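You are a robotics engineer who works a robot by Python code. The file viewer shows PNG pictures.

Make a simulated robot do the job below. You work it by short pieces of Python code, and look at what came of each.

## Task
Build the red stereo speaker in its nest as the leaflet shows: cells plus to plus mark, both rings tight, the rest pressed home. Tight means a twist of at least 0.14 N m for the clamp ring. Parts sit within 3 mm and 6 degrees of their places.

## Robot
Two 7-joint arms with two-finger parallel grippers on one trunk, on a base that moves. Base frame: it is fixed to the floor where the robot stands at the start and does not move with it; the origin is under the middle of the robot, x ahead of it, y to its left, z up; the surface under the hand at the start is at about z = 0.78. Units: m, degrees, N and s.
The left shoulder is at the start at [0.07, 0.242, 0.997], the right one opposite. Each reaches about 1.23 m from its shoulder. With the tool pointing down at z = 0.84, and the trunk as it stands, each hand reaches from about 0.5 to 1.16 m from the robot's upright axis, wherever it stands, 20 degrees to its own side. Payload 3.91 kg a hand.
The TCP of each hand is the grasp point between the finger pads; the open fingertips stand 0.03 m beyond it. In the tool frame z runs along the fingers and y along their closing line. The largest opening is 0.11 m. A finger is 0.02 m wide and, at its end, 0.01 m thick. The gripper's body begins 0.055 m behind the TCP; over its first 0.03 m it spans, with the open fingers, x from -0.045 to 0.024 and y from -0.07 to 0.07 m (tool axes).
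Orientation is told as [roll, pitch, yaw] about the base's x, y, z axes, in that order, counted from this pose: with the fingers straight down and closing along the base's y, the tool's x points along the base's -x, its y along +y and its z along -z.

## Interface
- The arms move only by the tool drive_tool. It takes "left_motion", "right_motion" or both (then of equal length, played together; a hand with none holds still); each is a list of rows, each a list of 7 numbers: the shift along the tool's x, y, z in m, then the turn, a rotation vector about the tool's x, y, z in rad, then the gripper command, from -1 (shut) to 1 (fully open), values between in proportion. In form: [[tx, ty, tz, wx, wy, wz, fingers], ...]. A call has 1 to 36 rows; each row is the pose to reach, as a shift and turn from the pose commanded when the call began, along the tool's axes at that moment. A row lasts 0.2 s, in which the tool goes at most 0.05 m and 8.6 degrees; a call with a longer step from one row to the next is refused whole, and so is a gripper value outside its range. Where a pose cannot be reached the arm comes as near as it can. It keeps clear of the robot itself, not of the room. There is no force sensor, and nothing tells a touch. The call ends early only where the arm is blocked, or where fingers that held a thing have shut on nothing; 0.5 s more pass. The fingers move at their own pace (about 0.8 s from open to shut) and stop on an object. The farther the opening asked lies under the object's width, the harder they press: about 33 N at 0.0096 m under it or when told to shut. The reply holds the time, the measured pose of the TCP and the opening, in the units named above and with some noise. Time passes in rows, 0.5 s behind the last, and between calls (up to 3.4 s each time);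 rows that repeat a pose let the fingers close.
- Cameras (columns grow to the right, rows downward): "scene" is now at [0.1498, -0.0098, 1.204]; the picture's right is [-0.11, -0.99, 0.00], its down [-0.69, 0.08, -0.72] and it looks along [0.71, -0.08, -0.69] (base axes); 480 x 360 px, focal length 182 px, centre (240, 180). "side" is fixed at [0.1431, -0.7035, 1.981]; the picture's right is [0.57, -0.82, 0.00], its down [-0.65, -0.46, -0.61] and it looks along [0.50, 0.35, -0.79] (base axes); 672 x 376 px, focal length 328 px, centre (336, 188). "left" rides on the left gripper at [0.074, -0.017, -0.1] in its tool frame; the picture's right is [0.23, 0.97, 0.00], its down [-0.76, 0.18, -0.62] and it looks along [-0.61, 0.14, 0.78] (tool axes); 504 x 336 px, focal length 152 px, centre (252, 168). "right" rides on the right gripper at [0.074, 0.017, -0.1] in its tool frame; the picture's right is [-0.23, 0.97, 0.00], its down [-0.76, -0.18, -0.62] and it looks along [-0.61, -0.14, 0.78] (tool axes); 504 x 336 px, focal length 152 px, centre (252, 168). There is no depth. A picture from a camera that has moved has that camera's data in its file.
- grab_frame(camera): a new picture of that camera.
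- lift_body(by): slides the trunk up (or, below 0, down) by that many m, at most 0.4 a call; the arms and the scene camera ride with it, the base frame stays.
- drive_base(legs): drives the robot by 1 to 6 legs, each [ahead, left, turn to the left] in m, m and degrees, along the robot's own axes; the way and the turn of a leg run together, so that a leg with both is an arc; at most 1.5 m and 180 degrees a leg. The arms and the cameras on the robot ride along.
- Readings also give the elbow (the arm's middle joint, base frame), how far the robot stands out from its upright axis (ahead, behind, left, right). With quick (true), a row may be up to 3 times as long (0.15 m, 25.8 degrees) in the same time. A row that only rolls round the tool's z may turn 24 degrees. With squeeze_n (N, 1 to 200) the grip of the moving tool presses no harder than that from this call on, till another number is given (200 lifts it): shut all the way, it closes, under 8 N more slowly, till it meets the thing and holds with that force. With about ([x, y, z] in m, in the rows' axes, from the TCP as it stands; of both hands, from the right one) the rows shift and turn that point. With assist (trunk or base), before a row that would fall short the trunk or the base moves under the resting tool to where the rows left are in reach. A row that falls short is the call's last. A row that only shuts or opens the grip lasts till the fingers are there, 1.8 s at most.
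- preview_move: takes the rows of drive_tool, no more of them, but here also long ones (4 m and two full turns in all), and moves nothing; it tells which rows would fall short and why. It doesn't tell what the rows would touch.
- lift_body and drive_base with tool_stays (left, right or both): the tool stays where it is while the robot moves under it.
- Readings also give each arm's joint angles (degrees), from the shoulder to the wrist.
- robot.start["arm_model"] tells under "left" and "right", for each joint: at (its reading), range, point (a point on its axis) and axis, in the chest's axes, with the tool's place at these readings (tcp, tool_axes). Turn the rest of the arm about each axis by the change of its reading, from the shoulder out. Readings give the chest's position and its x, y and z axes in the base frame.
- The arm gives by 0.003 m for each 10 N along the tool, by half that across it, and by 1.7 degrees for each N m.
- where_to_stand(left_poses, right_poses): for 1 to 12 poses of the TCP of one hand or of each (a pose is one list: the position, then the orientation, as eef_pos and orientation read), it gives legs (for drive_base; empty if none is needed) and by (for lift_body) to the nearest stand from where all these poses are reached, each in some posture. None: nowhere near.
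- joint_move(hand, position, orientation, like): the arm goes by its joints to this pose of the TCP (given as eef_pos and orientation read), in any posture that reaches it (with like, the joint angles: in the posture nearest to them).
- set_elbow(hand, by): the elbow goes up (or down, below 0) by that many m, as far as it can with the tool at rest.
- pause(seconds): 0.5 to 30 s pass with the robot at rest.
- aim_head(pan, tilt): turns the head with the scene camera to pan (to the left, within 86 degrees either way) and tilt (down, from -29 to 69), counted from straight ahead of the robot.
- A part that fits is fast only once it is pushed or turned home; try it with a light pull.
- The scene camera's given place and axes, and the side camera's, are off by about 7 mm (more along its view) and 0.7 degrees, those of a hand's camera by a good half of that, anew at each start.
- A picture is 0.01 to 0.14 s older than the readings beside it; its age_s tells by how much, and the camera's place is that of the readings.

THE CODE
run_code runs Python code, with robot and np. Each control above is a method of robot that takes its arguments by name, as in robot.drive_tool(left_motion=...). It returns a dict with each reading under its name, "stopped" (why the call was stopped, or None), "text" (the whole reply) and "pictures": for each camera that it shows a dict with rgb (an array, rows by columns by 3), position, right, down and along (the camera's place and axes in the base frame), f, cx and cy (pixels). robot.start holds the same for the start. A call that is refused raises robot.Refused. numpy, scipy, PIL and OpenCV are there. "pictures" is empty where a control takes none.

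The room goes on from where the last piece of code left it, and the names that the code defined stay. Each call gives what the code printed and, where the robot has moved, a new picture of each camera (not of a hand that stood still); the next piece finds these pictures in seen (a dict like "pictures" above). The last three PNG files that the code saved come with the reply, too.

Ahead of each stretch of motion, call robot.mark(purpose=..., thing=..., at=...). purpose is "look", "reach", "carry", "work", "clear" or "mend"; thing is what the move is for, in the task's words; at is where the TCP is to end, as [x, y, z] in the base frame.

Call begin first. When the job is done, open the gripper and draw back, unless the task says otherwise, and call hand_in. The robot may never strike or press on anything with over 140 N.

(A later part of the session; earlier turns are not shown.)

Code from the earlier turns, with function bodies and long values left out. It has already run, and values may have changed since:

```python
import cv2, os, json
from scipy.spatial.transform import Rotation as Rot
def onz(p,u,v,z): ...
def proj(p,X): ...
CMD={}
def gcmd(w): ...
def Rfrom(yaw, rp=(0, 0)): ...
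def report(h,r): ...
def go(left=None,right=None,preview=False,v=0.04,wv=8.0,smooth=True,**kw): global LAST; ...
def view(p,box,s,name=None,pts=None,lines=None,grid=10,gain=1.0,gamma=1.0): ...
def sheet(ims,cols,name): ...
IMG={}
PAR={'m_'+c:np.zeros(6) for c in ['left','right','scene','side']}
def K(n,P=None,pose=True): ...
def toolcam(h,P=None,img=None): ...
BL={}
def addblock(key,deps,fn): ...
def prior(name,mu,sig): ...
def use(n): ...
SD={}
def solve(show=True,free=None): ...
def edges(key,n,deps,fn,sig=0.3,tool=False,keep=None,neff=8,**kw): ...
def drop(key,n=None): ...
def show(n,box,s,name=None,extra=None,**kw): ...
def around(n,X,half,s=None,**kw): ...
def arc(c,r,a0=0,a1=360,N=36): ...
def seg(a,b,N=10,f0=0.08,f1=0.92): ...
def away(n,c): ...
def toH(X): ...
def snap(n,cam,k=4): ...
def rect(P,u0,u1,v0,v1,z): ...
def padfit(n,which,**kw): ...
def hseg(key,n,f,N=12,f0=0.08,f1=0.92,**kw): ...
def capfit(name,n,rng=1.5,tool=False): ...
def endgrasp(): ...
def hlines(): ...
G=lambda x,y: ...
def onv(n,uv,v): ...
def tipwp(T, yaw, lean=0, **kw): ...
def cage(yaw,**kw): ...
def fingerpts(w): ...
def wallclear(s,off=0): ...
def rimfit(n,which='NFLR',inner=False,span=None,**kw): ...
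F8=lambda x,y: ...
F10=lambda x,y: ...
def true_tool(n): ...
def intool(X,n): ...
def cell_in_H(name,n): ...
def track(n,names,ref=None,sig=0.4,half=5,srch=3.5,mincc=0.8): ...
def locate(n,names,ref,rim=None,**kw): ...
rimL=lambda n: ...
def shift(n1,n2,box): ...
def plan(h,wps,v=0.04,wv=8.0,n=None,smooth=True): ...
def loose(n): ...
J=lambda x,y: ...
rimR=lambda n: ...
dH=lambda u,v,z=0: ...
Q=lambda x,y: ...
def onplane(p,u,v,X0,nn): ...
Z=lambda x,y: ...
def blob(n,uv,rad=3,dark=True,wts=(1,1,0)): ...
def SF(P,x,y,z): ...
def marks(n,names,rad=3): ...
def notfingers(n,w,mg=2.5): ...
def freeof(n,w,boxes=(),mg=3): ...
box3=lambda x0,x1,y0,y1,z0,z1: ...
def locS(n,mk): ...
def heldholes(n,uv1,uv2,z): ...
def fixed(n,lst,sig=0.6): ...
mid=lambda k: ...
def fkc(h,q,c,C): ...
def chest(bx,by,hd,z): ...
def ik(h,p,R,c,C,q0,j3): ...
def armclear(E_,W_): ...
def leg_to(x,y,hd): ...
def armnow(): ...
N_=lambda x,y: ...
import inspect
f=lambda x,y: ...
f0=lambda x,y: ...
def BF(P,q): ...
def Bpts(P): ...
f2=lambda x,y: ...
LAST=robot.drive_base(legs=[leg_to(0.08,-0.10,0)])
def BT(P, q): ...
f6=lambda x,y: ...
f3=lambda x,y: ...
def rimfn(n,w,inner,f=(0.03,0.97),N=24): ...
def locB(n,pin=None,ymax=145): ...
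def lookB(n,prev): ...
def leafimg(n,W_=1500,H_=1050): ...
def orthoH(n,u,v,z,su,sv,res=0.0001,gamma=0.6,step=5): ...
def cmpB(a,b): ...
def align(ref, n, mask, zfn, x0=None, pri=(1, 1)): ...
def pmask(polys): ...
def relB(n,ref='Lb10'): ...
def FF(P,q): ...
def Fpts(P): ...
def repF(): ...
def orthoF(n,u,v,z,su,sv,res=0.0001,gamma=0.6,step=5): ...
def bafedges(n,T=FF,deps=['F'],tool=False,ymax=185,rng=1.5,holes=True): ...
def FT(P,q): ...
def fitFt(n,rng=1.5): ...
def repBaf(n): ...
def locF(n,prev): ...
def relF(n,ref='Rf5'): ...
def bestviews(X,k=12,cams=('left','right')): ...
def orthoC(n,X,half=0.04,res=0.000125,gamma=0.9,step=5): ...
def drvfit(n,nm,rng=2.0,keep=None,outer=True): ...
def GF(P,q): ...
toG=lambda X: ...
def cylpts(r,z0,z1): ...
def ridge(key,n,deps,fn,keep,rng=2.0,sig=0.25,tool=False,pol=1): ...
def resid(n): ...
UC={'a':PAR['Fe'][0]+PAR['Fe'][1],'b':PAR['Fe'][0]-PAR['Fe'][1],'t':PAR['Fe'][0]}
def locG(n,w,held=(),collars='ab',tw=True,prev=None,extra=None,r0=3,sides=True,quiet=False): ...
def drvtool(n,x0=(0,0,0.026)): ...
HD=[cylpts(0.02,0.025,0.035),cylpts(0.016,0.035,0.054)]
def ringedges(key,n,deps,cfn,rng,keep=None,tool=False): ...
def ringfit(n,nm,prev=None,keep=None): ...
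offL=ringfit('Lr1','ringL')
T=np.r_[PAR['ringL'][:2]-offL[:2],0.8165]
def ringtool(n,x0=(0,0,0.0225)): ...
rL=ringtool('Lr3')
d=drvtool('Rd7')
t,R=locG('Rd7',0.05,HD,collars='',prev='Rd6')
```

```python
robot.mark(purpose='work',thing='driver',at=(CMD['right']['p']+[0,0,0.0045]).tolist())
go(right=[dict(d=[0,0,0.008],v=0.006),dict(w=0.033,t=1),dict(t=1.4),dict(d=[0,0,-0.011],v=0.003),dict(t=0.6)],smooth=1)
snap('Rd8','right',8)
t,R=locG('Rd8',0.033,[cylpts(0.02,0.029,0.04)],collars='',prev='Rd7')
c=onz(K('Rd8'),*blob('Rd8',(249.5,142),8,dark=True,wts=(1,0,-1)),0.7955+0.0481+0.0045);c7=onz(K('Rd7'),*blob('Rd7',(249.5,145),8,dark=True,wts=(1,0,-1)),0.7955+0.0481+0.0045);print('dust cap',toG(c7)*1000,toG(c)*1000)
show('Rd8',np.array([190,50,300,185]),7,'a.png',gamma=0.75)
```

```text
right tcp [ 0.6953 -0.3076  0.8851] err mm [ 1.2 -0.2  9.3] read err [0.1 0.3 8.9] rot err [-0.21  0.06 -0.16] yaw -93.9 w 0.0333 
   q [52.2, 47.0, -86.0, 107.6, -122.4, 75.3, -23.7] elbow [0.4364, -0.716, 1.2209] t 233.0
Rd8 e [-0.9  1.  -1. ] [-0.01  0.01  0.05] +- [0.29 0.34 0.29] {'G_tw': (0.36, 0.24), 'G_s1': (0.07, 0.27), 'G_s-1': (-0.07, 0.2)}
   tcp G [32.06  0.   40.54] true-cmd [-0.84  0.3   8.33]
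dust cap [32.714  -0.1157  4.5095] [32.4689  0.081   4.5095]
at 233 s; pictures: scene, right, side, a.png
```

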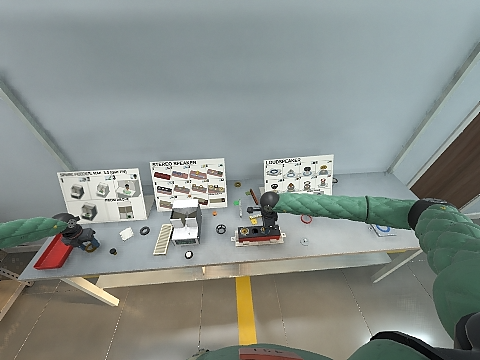

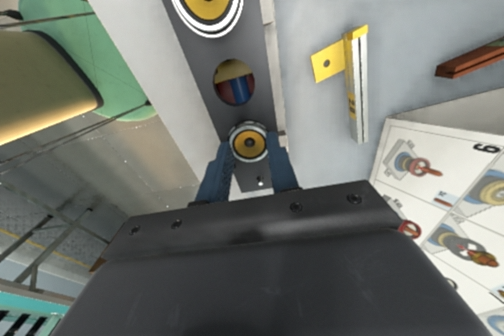

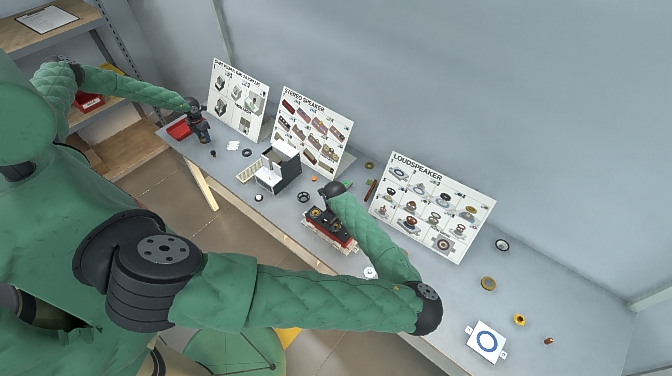

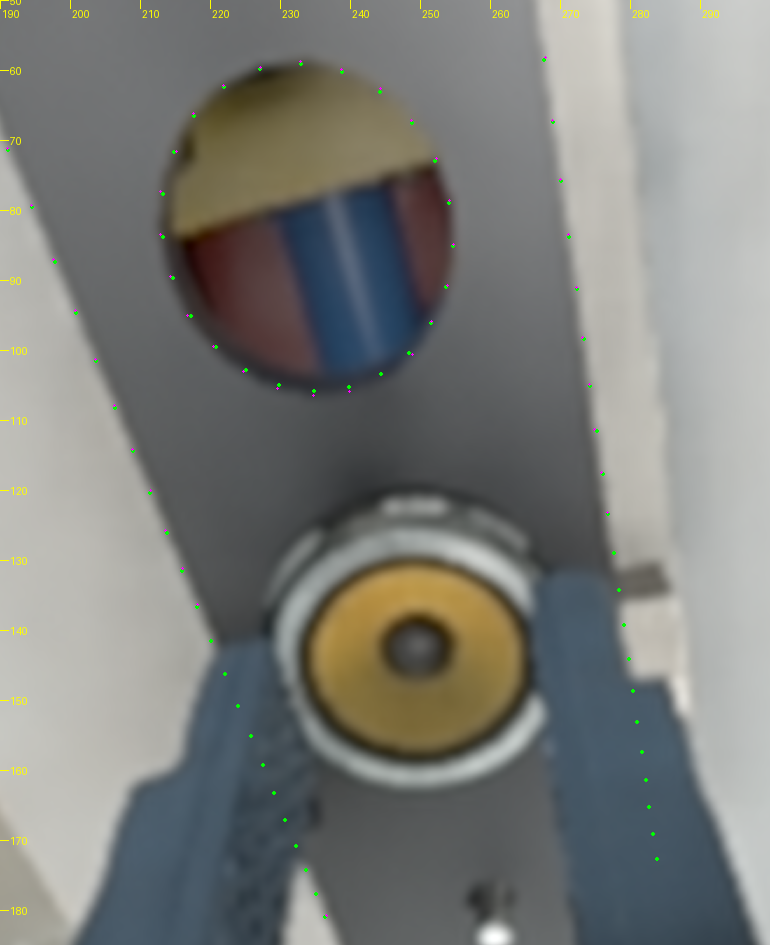

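```python
T=GF(PAR,(UC['b'],0,0.053))
robot.mark(purpose='carry',thing='clamp ring',at=[float(T[0]),float(T[1]),0.882])
WL=[dict(d=[0,-0.003,0.03],v=0.015),dict(p=[0.74,0.27,0.99],yaw=212),dict(p=[0.715,-0.04,0.99],yaw=240),dict(p=T+[0.002,0.008,0.025],yaw=254,v=0.035),dict(p=T,v=0.014)]
WR=[dict(d=[0,0,0.04],v=0.015),dict(p=[0.82,-0.82,0.915],yaw=-56,w=0.07),dict(p=[PAR['ringR'][0],PAR['ringR'][1],0.862],yaw=-50,v=0.03),dict(t=6)]
go(left=WL,right=WR,preview=True);go(left=WL,right=WR)
snap('Lr4','left',8);snap('Rr1','right',8)
view(K('Lr4'),np.array([150,60,350,210]),6,'a.png',gamma=0.75,lines=[GF(PAR,arc((UC[c],0,0.0102),r,0,359.9,60)[:,0]) for c in 'ab' for r in (0.0198,)]+[rect(PAR,-.107,.107,-.03,.03,.0481)])
offR=ringfit('Rr1','ringR');around('Rr1',PAR['ringR'][:3],50,s=7,name='b.png',gamma=0.8)
```

```text
28 rows: every row is in reach
left tcp [ 0.7005 -0.2002  0.8976] err mm [-1.2  0.4  1. ] read err [-0.2  1.3 -0.7] rot err [-0.13  0.02 -0.11] yaw 254.0 w 0.0512 
   q [70.8, 18.3, -107.8, 97.8, -113.2, 69.7, 162.0] elbow [0.6424, 0.2691, 1.2758] t 239.8
right tcp [ 0.8544 -0.8999  0.8619] err mm [ 0.5 -0.6 -0.1] read err [ 0.2  0.2 -1.6] rot err [-0.15 -0.15 -0.1 ] yaw -50.0 w 0.0697 
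   q [56.7, 54.9, -79.9, 46.3, -91.3, 63.8, -141.5] elbow [0.4126, -0.7701, 1.2797] t 239.8
Rr1 e [0.6 0.7 0.2] off [1.1 0.1 0.1] ring top in tool [ 0.55 -1.28 69.43] {'ringR_i': (0.33, 0.26), 'ringR_on': (-0.32, 0.77), 'ringR_of': (-0.34, 0.1)}
at 240 s; pictures: scene, right, left, side, a.png, b.png
```

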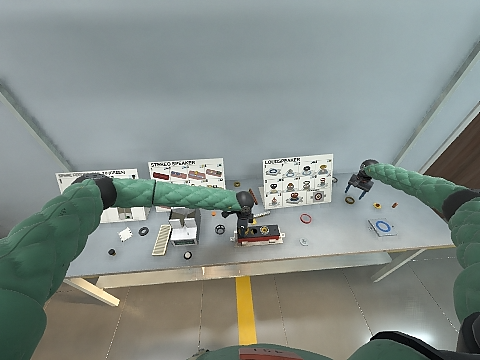

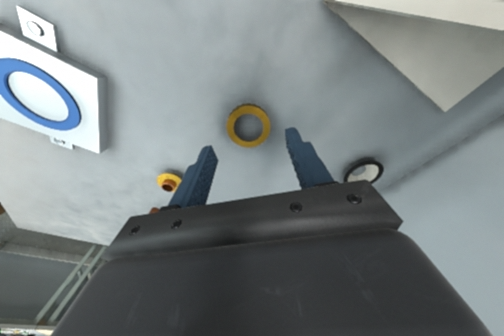

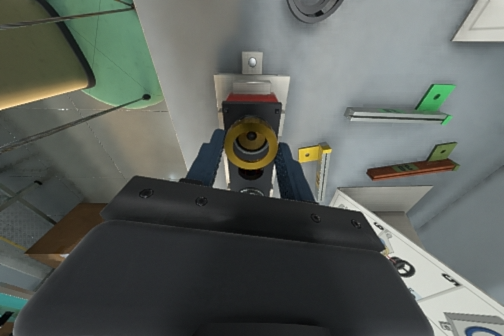

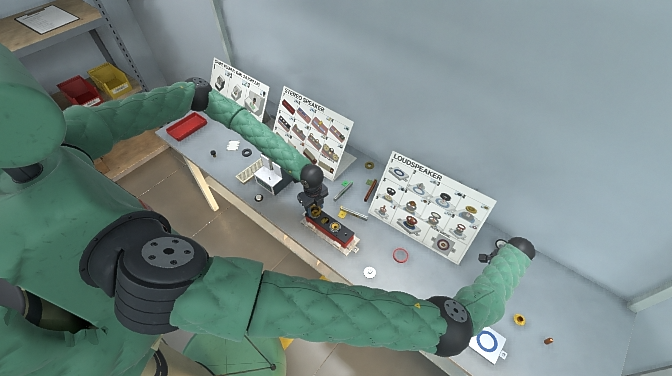

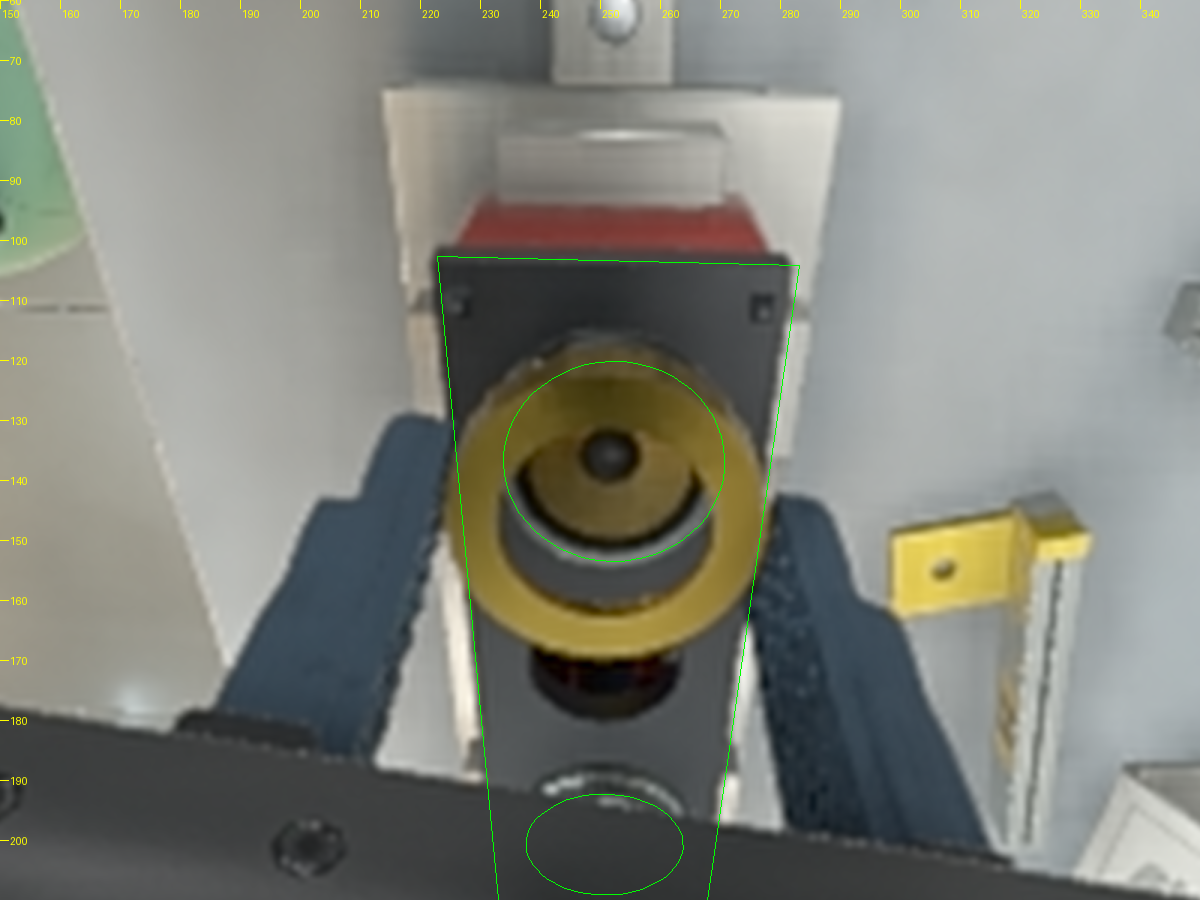

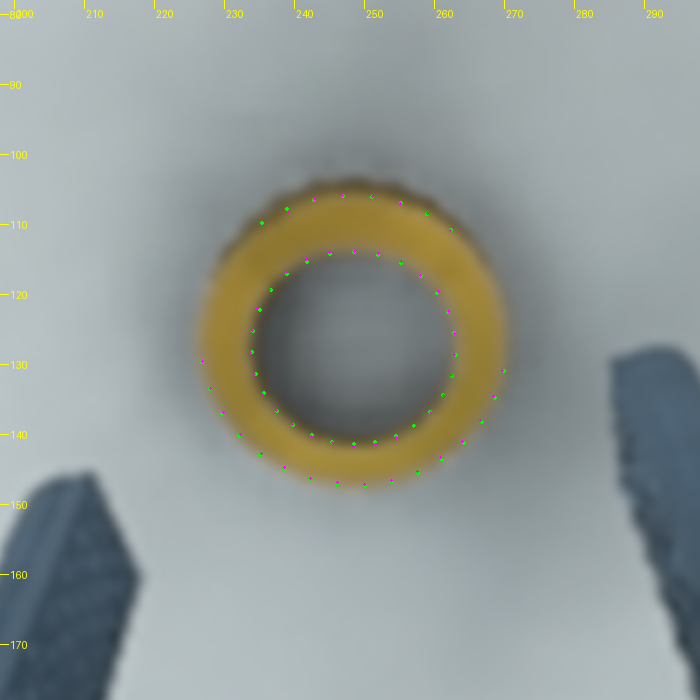

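```python
HR=[cylpts(0.0258,0.022,0.034)]
def insidering(n,rt):
    tc=toolcam(IMG[n]['cam']);Ms=[]
    for z in (0,0.003):
        M=np.zeros((672,1008),np.uint8);cv2.fillConvexPoly(M,(proj(tc,arc(rt+[0,0,z],0.0158)[:,0])*2).astype(np.int32),1);Ms.append(M)
    M=Ms[0]&Ms[1];return lambda m:M[np.clip((m[:,1]*2).astype(int),0,671),np.clip((m[:,0]*2).astype(int),0,1007)]==1
def mkextra(own,other=None,rt=None,otherring=None):
    def ex(n,kp,rg):
        ki=insidering(n,rt) if rt is not None else kp
        for c,k_ in ((own,ki),(other,kp)):
            if c is None: continue
            edges('G_dc'+c,n,[],lambda P,c=c:GF(P,arc((UC[c],0,0.0093),0.0144,0,360,32)),wts=(.5,.5,0),pol=1,rng=min(rg,2),keep=k_,sig=0.4)
            edges('G_ds'+c,n,[],lambda P,c=c:GF(P,arc((UC[c],0,0.0101),0.0171,0,360,32)),wts=(.3,.6,.1),pol=-1,rng=min(rg,2),keep=k_,sig=0.4)
        if otherring: ringedges('G_r',n,[],lambda P:GF(P,otherring),rg,kp)
        cv_=toG(K(n)['position'])
        for s in (1,-1):
            if s*cv_[0]<0.105: edges('G_e%d'%s,n,[],lambda P,s=s:GF(P,seg((s*.1068,-0.03,0),(s*.1068,0.03,0),12)),wts=(.3,.6,.1),keep=kp,rng=rg,minc=10)
        for i,q in enumerate([(-0.1021,0.0254,0),(-0.1021,-0.0254,0),(0.0588,0.0254,0),(0.0588,-0.0254,0)]):
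            X=GF(PAR,q);uv=proj(K(n),X);BL.pop(('sock',i,n),None)
            if 6<uv[0]<498 and 6<uv[1]<200 and kp(uv[None]+[[0,0],[2,0],[-2,0],[0,2],[0,-2]]).all() and (X-K(n)['position'])@K(n)['along']>0.03:
                m=np.array(blob(n,uv,3.2,wts=(.3,.6,.1)))
                if np.linalg.norm(m-uv)<rg+0.5: addblock(('sock',i,n),use(n),lambda P,q=q,m=m:(proj(K(n,P),GF(P,q))-m)/0.5)
    return ex
def lookRing(n,h,c,prev=None,other=None,otherring=None,w=0.051,pic=True):
    if n not in IMG: snap(n,h,8)
    rt=ringtool(n);t,R=locG(n,w,HR,collars='',prev=prev,extra=mkextra(c,other,rt,otherring));o=(toG(t+R@rt)-[UC[c],0,0]);print('   ring top - collar',np.round(o*1000,2),'tilt',np.round(np.degrees(R[:2,2]),2),[np.round(b[1](PAR),1).tolist() for k,b in BL.items() if k[0]=='sock' and k[-1]==n])
    if pic: show(n,np.array([170,60,330,200]),6,'a.png',gamma=0.7)
    return o
o=lookRing('Lr4','left','b',other='a')
```

```text
ring top in tool [ 0.78 -0.25 21.09] [0.28 0.12 0.46]
Lr4 e [ 0.9  0.3 -0.6] [ 0.08 -0.02 -0.11] +- [0.39 0.41 0.48] {'Rt_i': (0.08, 0.64), 'Rt_on': (-0.33, 0.26), 'Rt_of': (-0.12, 0.79), 'G_dcb': (-0.34, 0.32), 'G_dsb': (-0.07, 0.19), 'G_tw': (0.42, 0.18), 'G_s1': (-0.11, 0.85), 'G_s-1': (0.22, 0.27)}
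   tcp G [-74.96  -0.46  53.29] true-cmd [-0.79 -0.46  0.29]
   ring top - collar [-1.58 -0.54 32.2 ] tilt [-0.   -0.05] [[1.4, -1.8]]
at 240 s; pictures: a.png
```

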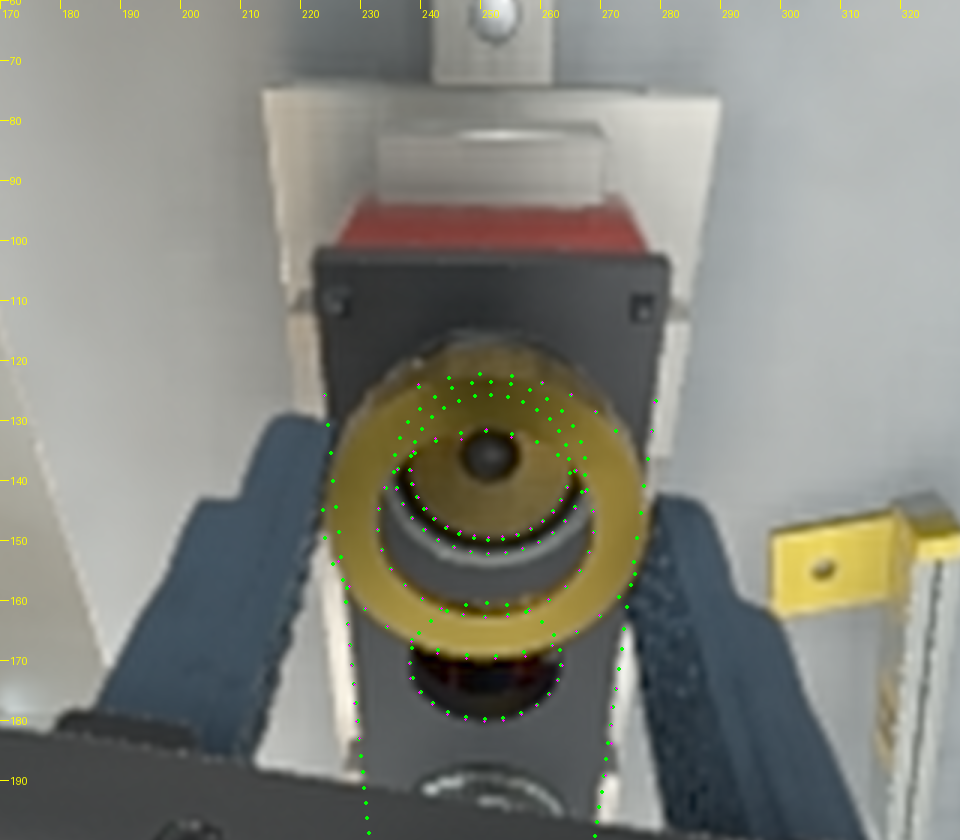

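```python
src=inspect.getsource(locG).replace("seg((-.1,s*0.03,0),(.1,s*0.03,0),30)","seg((-.103,s*0.03,0),(.103,s*0.03,0),44,0,1)");exec(src);locG_src=src
RT={'left':rL}
def lookRing(n,h,c,prev=None,other=None,otherring=None,w=0.051,pic=True):
    if n not in IMG: snap(n,h,8)
    rt=RT[h];t,R=locG(n,w,HR,collars='',prev=prev,extra=mkextra(c,other,rt,otherring));o=(toG(t+R@rt)-[UC[c],0,0]);print('   ring top - collar',np.round(o*1000,2),'tilt',np.round(np.degrees(R[:2,2]),2),'yaw err',round(np.degrees(Rot.from_matrix(R@CMD[h]['R'].T).as_rotvec()[2]),2))
    if pic: show(n,np.array([170,60,330,200]),6,'a.png',gamma=0.7,extra=[(t+arc(rt,r,0,359.9,60)[:,0]@R.T,1) for r in PAR['Rr']])
    return o
o=lookRing('Lr4','left','b',other='a',pic=False)
T=np.r_[PAR['ringR'][:2]-offR[:2],0.8155]
go(left=[dict(d=dH(-0.8*o[0],-0.8*o[1],-0.004),v=0.003),dict(d=[0,0,-0.009],v=0.003)],right=[dict(p=T+[0,0,0.012],v=0.012),dict(p=T,v=0.006,w=0.066)])
o=lookRing('Lr5','left','b','Lr4',other='a')
snap('Rr2','right',8);ringfit('Rr2','ringR','Rr1');
```

```text
Lr4 e [ 1.1  0.3 -0.7] [ 0.06 -0.02 -0.14] +- [0.36 0.41 0.44] {'Rt_i': (0.08, 0.64), 'Rt_on': (-0.33, 0.26), 'Rt_of': (-0.12, 0.79), 'G_dcb': (-0.33, 0.39), 'G_dsb': (-0.08, 0.22), 'G_tw': (0.39, 0.17), 'G_s1': (-0.02, 0.47), 'G_s-1': (0.2, 0.25)}
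   tcp G [-74.95  -0.39  53.22] true-cmd [-0.78 -0.39  0.22]
   ring top - collar [-1.15 -0.52 30.95] tilt [ 0.   -0.07] yaw err -0.26
left tcp [ 0.7018 -0.2019  0.8825] err mm [-0.4 -0.4 -1.1] read err [ 0.9  0.2 -1.2] rot err [-0.19  0.14 -0.17] yaw 254.0 w 0.0511 
   q [69.9, 17.8, -108.0, 96.5, -113.7, 69.2, 161.6] elbow [0.6372, 0.265, 1.2673] t 241.5
right tcp [ 0.8545 -0.9013  0.8161] err mm [ 1.8 -1.9  0.6] read err [ 1.7 -1.6 -1.1] rot err [ 0.03  0.01 -0.08] yaw -50.0 w 0.0666 
   q [54.5, 50.4, -79.2, 38.2, -89.8, 61.7, -146.0] elbow [0.4323, -0.742, 1.2506] t 241.5
Lr5 e [0.4 0.7 1. ] [ 0.04  0.02 -0.06] +- [0.34 0.38 0.39] {'G_dcb': (-0.05, 0.24), 'G_dsb': (-0.42, 0.47), 'G_tw': (0.15, 0.33), 'G_s1': (-0.34, 1.23), 'G_s-1': (-0.02, 0.35)}
   tcp G [-73.66   0.33  39.86] true-cmd [-0.41 -0.09 -0.14]
   ring top - collar [ 0.17  0.13 17.59] tilt [-0.15 -0.15] yaw err -0.23
Rr2 e [ 0.4 -0.3 -0.5] off [ 2.1 -2.2  0.1] ring top in tool [ 2.25  0.6  22.92] {'ringR_i': (0.29, 0.34), 'ringR_on': (-0.31, 0.42), 'ringR_of': (-0.22, 0.19)}
at 242 s; pictures: scene, right, left, side, a.png
```

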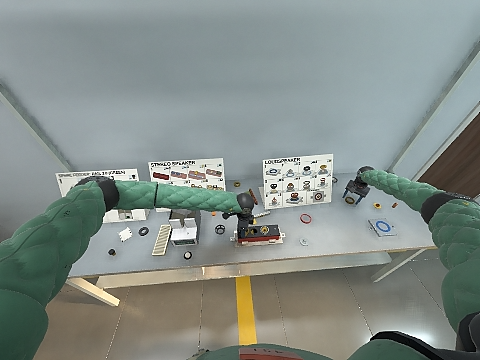

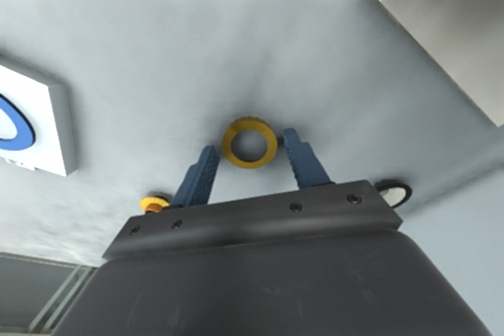

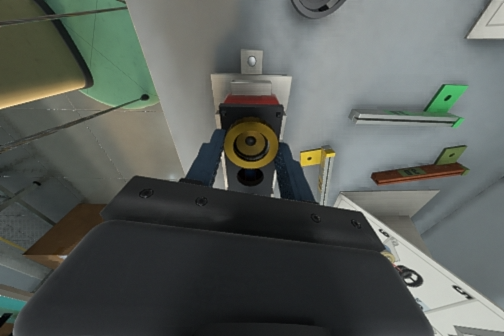

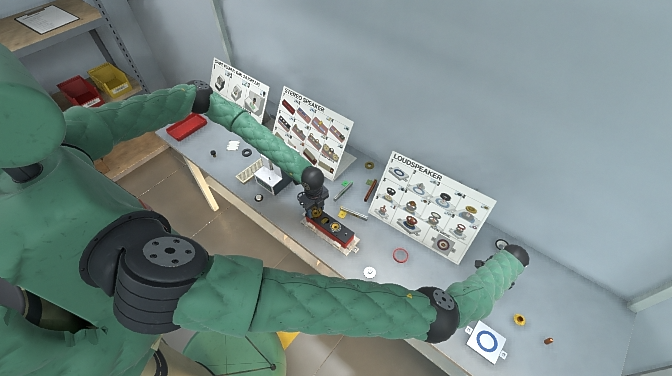

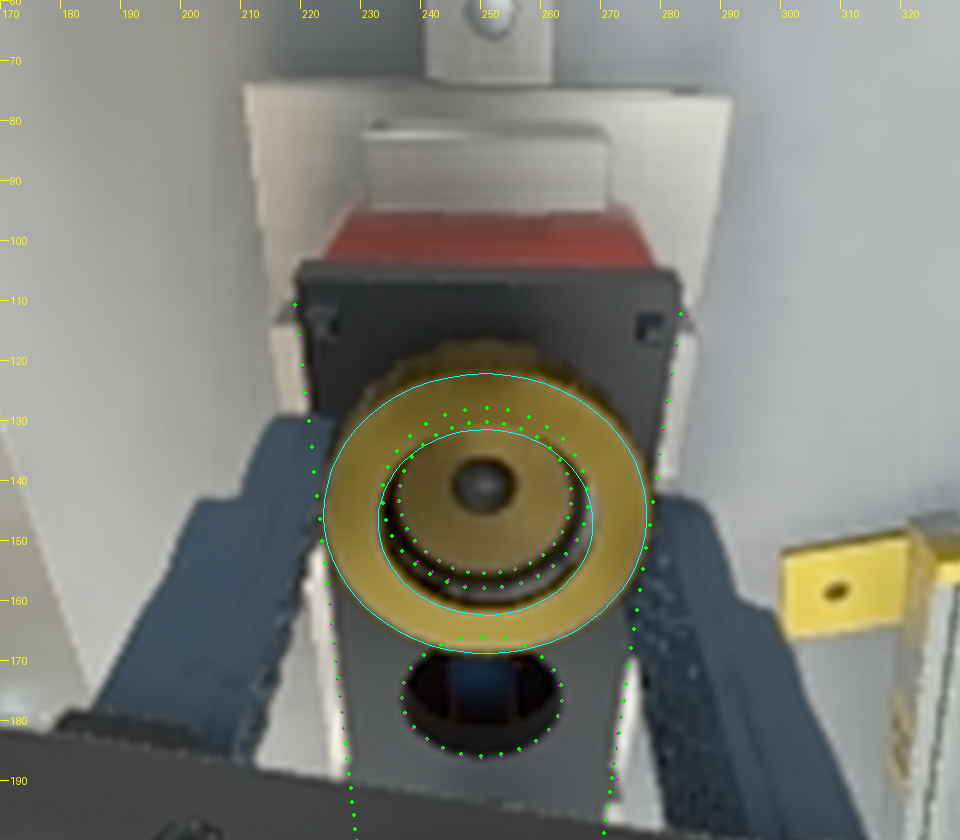

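```python
go(left=[dict(d=[0,0,-0.004],v=0.001),dict(t=1.5)],right=[dict(d=CMD['right']['R']@np.array([0.002,0.0006,0.0005]),t=1.2),dict(t=1),dict(w=0.0,t=1),dict(t=2.3)],smooth=1)
o=lookRing('Lr6','left','b','Lr5',other='a')
snap('Rr3','right',8);RT['right']=ringtool('Rr3');print(LAST["left joints allow a turn about the tool's z of"])
```

```text
left tcp [ 0.7019 -0.2016  0.8834] err mm [-0.3 -0.1  3.8] read err [0.3 0.1 1.3] rot err [-0.25  0.07 -0.25] yaw 254.0 w 0.0511 
   q [70.0, 17.7, -108.4, 96.3, -113.6, 68.8, 161.6] elbow [0.6393, 0.2609, 1.2696] t 244.0
right tcp [ 0.8544 -0.8987  0.815 ] err mm [ 2.5 -1.2  0. ] read err [ 1.8 -1.  -1.4] rot err [ 0.04 -0.27 -0.08] yaw -50.0 w 0.051 
   q [54.4, 50.4, -79.1, 38.3, -89.8, 61.4, -145.9] elbow [0.4308, -0.7411, 1.2488] t 244.0
Lr6 e [-0.2  0.7 -0.6] [0.07 0.02 0.03] +- [0.34 0.38 0.39] {'G_dcb': (-0.04, 0.19), 'G_dsb': (-0.5, 0.51), 'G_tw': (0.22, 0.37), 'G_s1': (-0.25, 0.79), 'G_s-1': (0.01, 0.32)}
   tcp G [-74.01  -0.05  39.18] true-cmd [-0.76 -0.46  3.18]
   ring top - collar [-0.17 -0.21 16.91] tilt [-0.09 -0.18] yaw err -0.22
ring top in tool [ 0.73  0.07 22.03] [0.26 0.12 0.45]
[340.0, -50.0]
at 244 s; pictures: scene, right, side, a.png
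```

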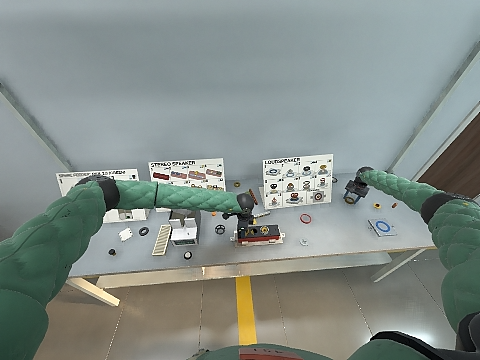

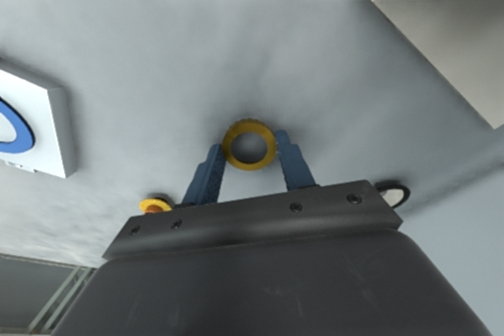

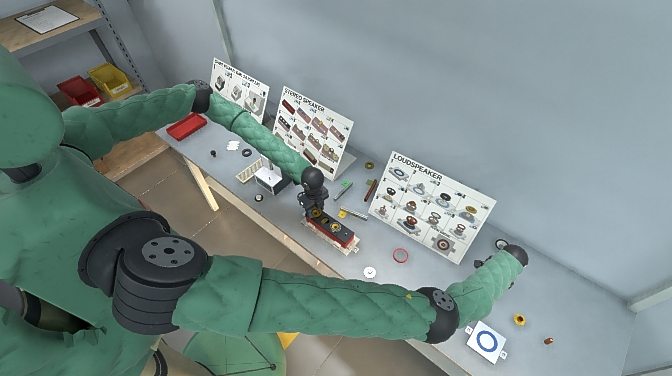

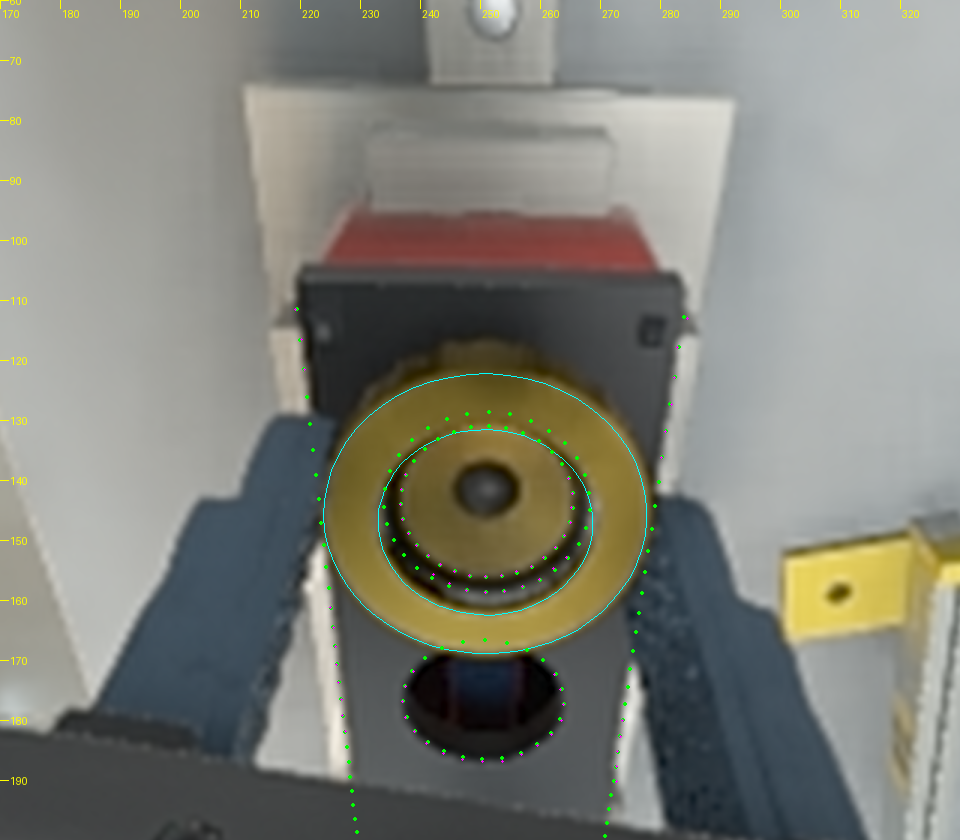

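```python
def roll(h,deg,step=18,**kw):
    global LAST
    c=CMD[h];n=int(np.ceil(abs(deg)/step))+1;w=np.ones(n);w[0]=w[-1]=0.5
    th=np.cumsum(w)/w.sum()*deg;rows=[[0,0,0,0,0,float(np.radians(a)),gcmd(c['w'])] for a in th]
    r=robot.drive_tool(**{h+'_motion':rows},**kw);LAST=r
    if r['stopped']: print('STOPPED',r['stopped'],r['text'])
    c['yaw']-=deg;c['R']=Rfrom(c['yaw'],c['rp']);report(h,r);return r
robot.mark(purpose='work',thing='clamp ring',at=(CMD['left']['p']).tolist())
roll('left',120,squeeze_n=14)
o=lookRing('Lr7','left','b','Ld6',other='a')
show('Lr7',np.array([170,0,450,200]),4.5,'b.png',gamma=0.7)
```

```text
left tcp [ 0.7012 -0.2006  0.8807] err mm [-0.9  0.9  1.1] read err [ 1.2 -0.1  1.3] rot err [-0.1   0.13  0.18] yaw 134.0 w 0.0513 
   q [80.3, 13.0, -122.0, 96.3, -105.9, 57.4, 46.4] elbow [0.6727, 0.2221, 1.3485] t 246.0
Lr7 e [ 0.3 -0.5 -1.1] [ 0.08 -0.06 -0.14] +- [0.27 0.26 0.24] {'G_dcb': (-0.25, 0.22), 'G_dca': (-0.03, 0.49), 'G_dsa': (0.16, 0.26), 'G_e1': (0.06, 0.16), 'G_e-1': (0.12, 0.0), 'G_tw': (0.33, 0.37), 'G_s-1': (0.05, 0.16)}
   tcp G [-73.96  -0.02  35.96] true-cmd [-0.71 -0.44 -0.04]
   ring top - collar [ 0.3   0.37 13.69] tilt [-0.07 -0.02] yaw err 0.03
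at 246 s; pictures: scene, left, side, a.png, b.png
```

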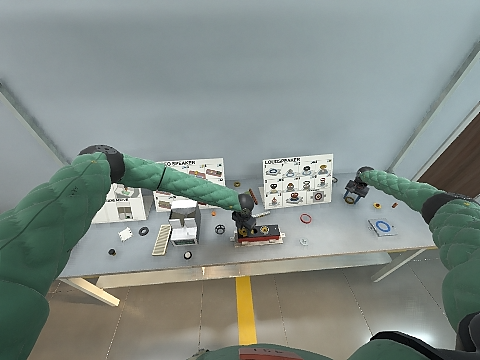

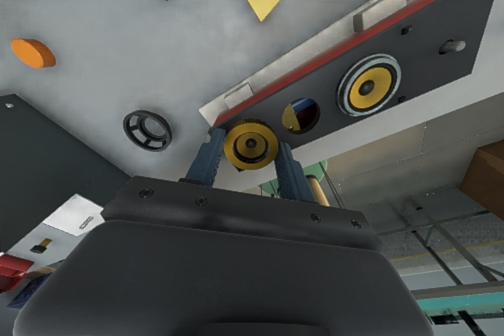

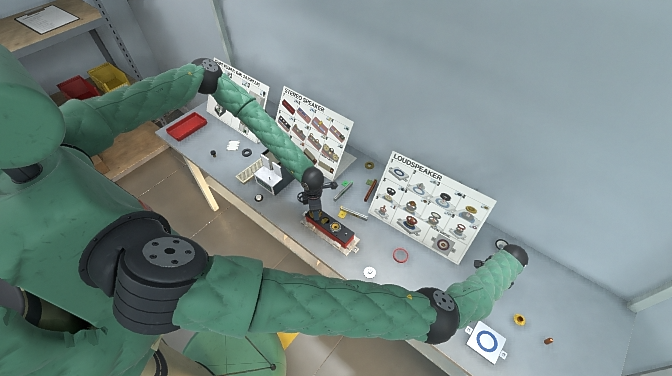

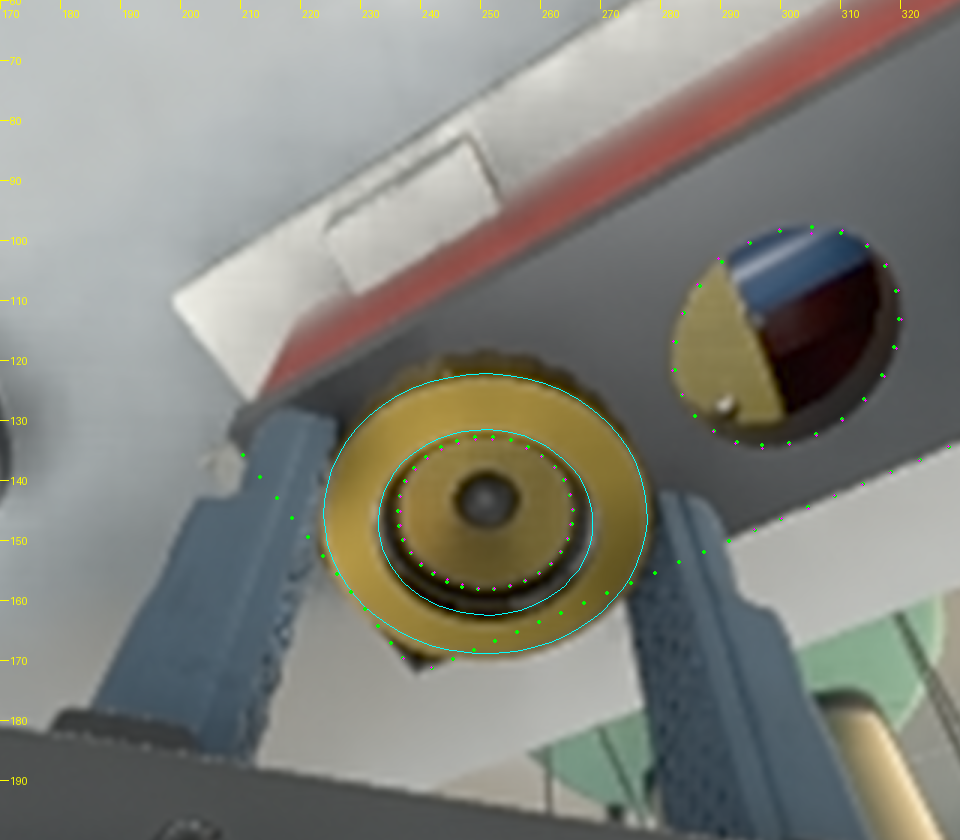

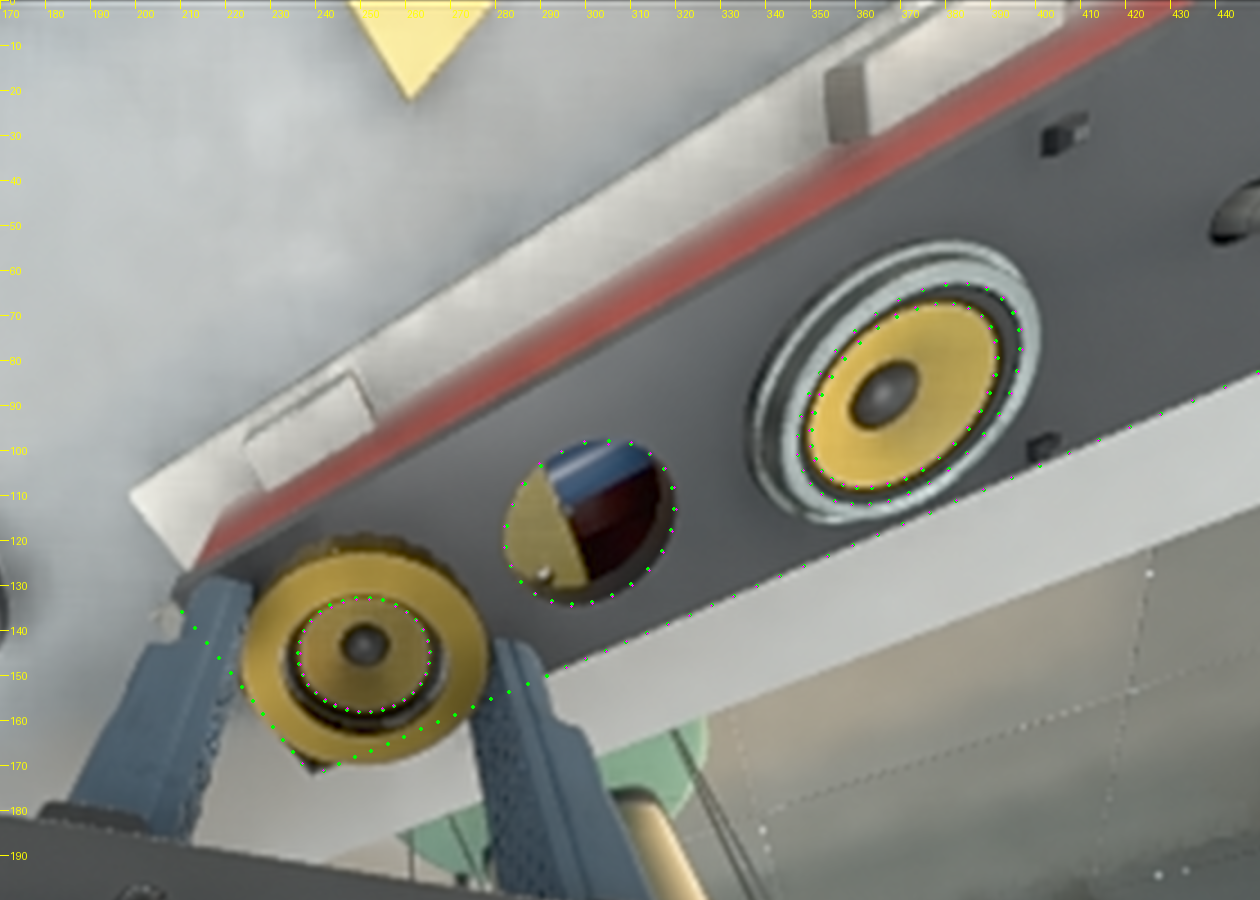

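```python
k=K('Lr7')
sheet([view(k,np.array([395,18,420,43]),24,gamma=0.6,grid=5,lines=[GF(PAR,[(0.0588,0.0254,0),(0.0588,0.0254,0.005)])]),view(k,np.array([390,87,415,112]),24,gamma=0.6,grid=5,lines=[GF(PAR,[(0.0588,-0.0254,0),(0.0588,-0.0254,0.005)])]),view(k,np.array([432,26,472,66]),15,gamma=0.7,grid=5,lines=[GF(PAR,[(0.086,0,0),(0.086,0,0.011)]),GF(PAR,arc((0.086,0,0.011),0.003,0,359.9)[:,0])])]+[view(toolcam('left',img=n),np.array([216,110,286,180]),600/70,gamma=0.7,lines=[arc(rL,r,0,359.9,60)[:,0] for r in PAR['Rr']]) for n in ('Lr3','Lr6','Lr7')],3,'a.png')
for n in ('Lr6','Lr7'): ringtool(n)
```

```text
ring top in tool [ 1.52 -0.16 21.46] [0.24 0.12 0.43]
ring top in tool [ 0.74 -0.23 20.22] [0.24 0.12 0.43]
at 246 s; pictures: a.png
```

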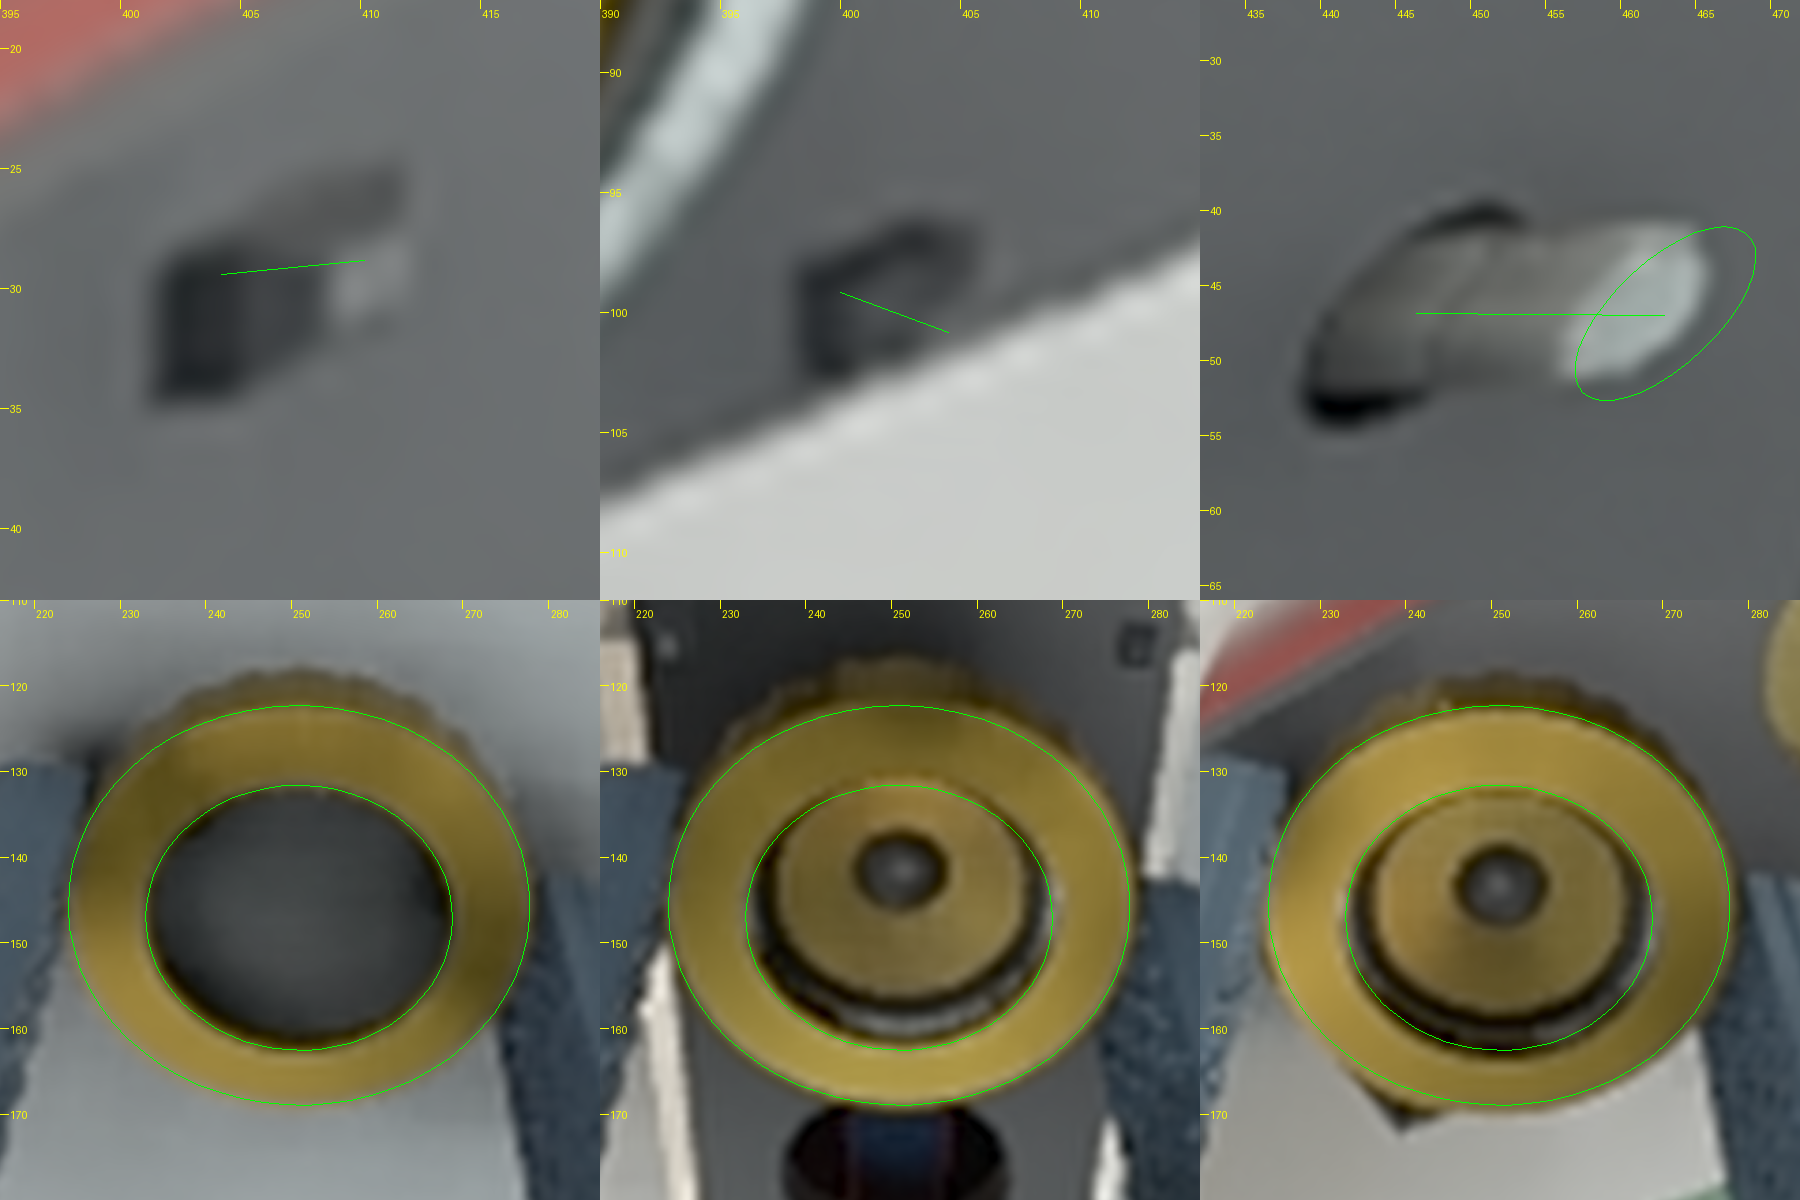

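```python
def regrip(h,back,dz=0.0,dxy=(0,0,0),wo=0.058,**kw):
    global LAST
    c=CMD[h];dd=[float(x) for x in c['R'].T@(np.array(dxy,float)+[0,0,dz])];rows=[[0,0,0,0,0,0,gcmd(wo)]]
    if np.any(dd): rows.append(dd+[0,0,float(np.radians(-6)),gcmd(wo)]);a0=6
    else: a0=0
    n=int(np.ceil((back-a0)/22))+1;w=np.ones(n);w[0]=w[-1]=0.5
    rows+=[dd+[0,0,float(np.radians(-a)),gcmd(wo)] for a in a0+np.cumsum(w)/w.sum()*(back-a0)]
    rows.append(rows[-1][:6]+[gcmd(0.0)])
    r=robot.drive_tool(**{h+'_motion':rows},**kw);LAST=r
    if r['stopped']: print('STOPPED',r['stopped'],r['text'])
    c['p']=c['p']+dxy+np.array([0,0,dz]);c['yaw']+=back;c['R']=Rfrom(c['yaw'],c['rp']);report(h,r)
regrip('left',120,0.0025,dH(0.0002,0,0))
o=lookRing('Lr8','left','b','Lr6',other='a',pic=False);ringtool('Lr8')
def ringsheet(ns,h,name='a.png'): sheet([view(toolcam(h,img=n),np.array([213,108,287,182]),8.4,gamma=0.7,lines=[arc(RT[h],r,0,359.9,60)[:,0] for r in PAR['Rr']]) for n in ns],3,name)
ringsheet(['Lr5','Lr6','Lr8'],'left');print('far edge',shift('Lr6','Lr8',(232,160,270,173)),'cap',shift('Lr6','Lr8',(244,135,258,149)))
```

```text
left tcp [ 0.7011 -0.2006  0.8833] err mm [-1.   1.2  1.2] read err [-0.3 -0.6 -0.7] rot err [-0.09  0.09  0.19] yaw 254.0 w 0.0509 
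   q [70.4, 17.6, -108.8, 96.5, -113.5, 68.6, 162.4] elbow [0.6391, 0.2619, 1.2771] t 249.3
Lr8 e [ 0.6 -0.2 -1.2] [ 0.06 -0.01  0.02] +- [0.34 0.37 0.39] {'G_dcb': (0.06, 0.2), 'G_dsb': (-0.54, 0.42), 'G_tw': (0.12, 0.37), 'G_s1': (-0.23, 0.99), 'G_s-1': (0.19, 0.35)}
   tcp G [-74.11  -0.04  38.42] true-cmd [-1.06 -0.46 -0.08]
   ring top - collar [-0.33 -0.21 16.15] tilt [-0.08 -0.03] yaw err 0.21
ring top in tool [ 1.4  -0.19 21.01] [0.24 0.12 0.43]
far edge (-0.13, 0.45, 0.99) cap (0.24, 0.61, 0.99)
at 249 s; pictures: scene, left, side, a.png
```

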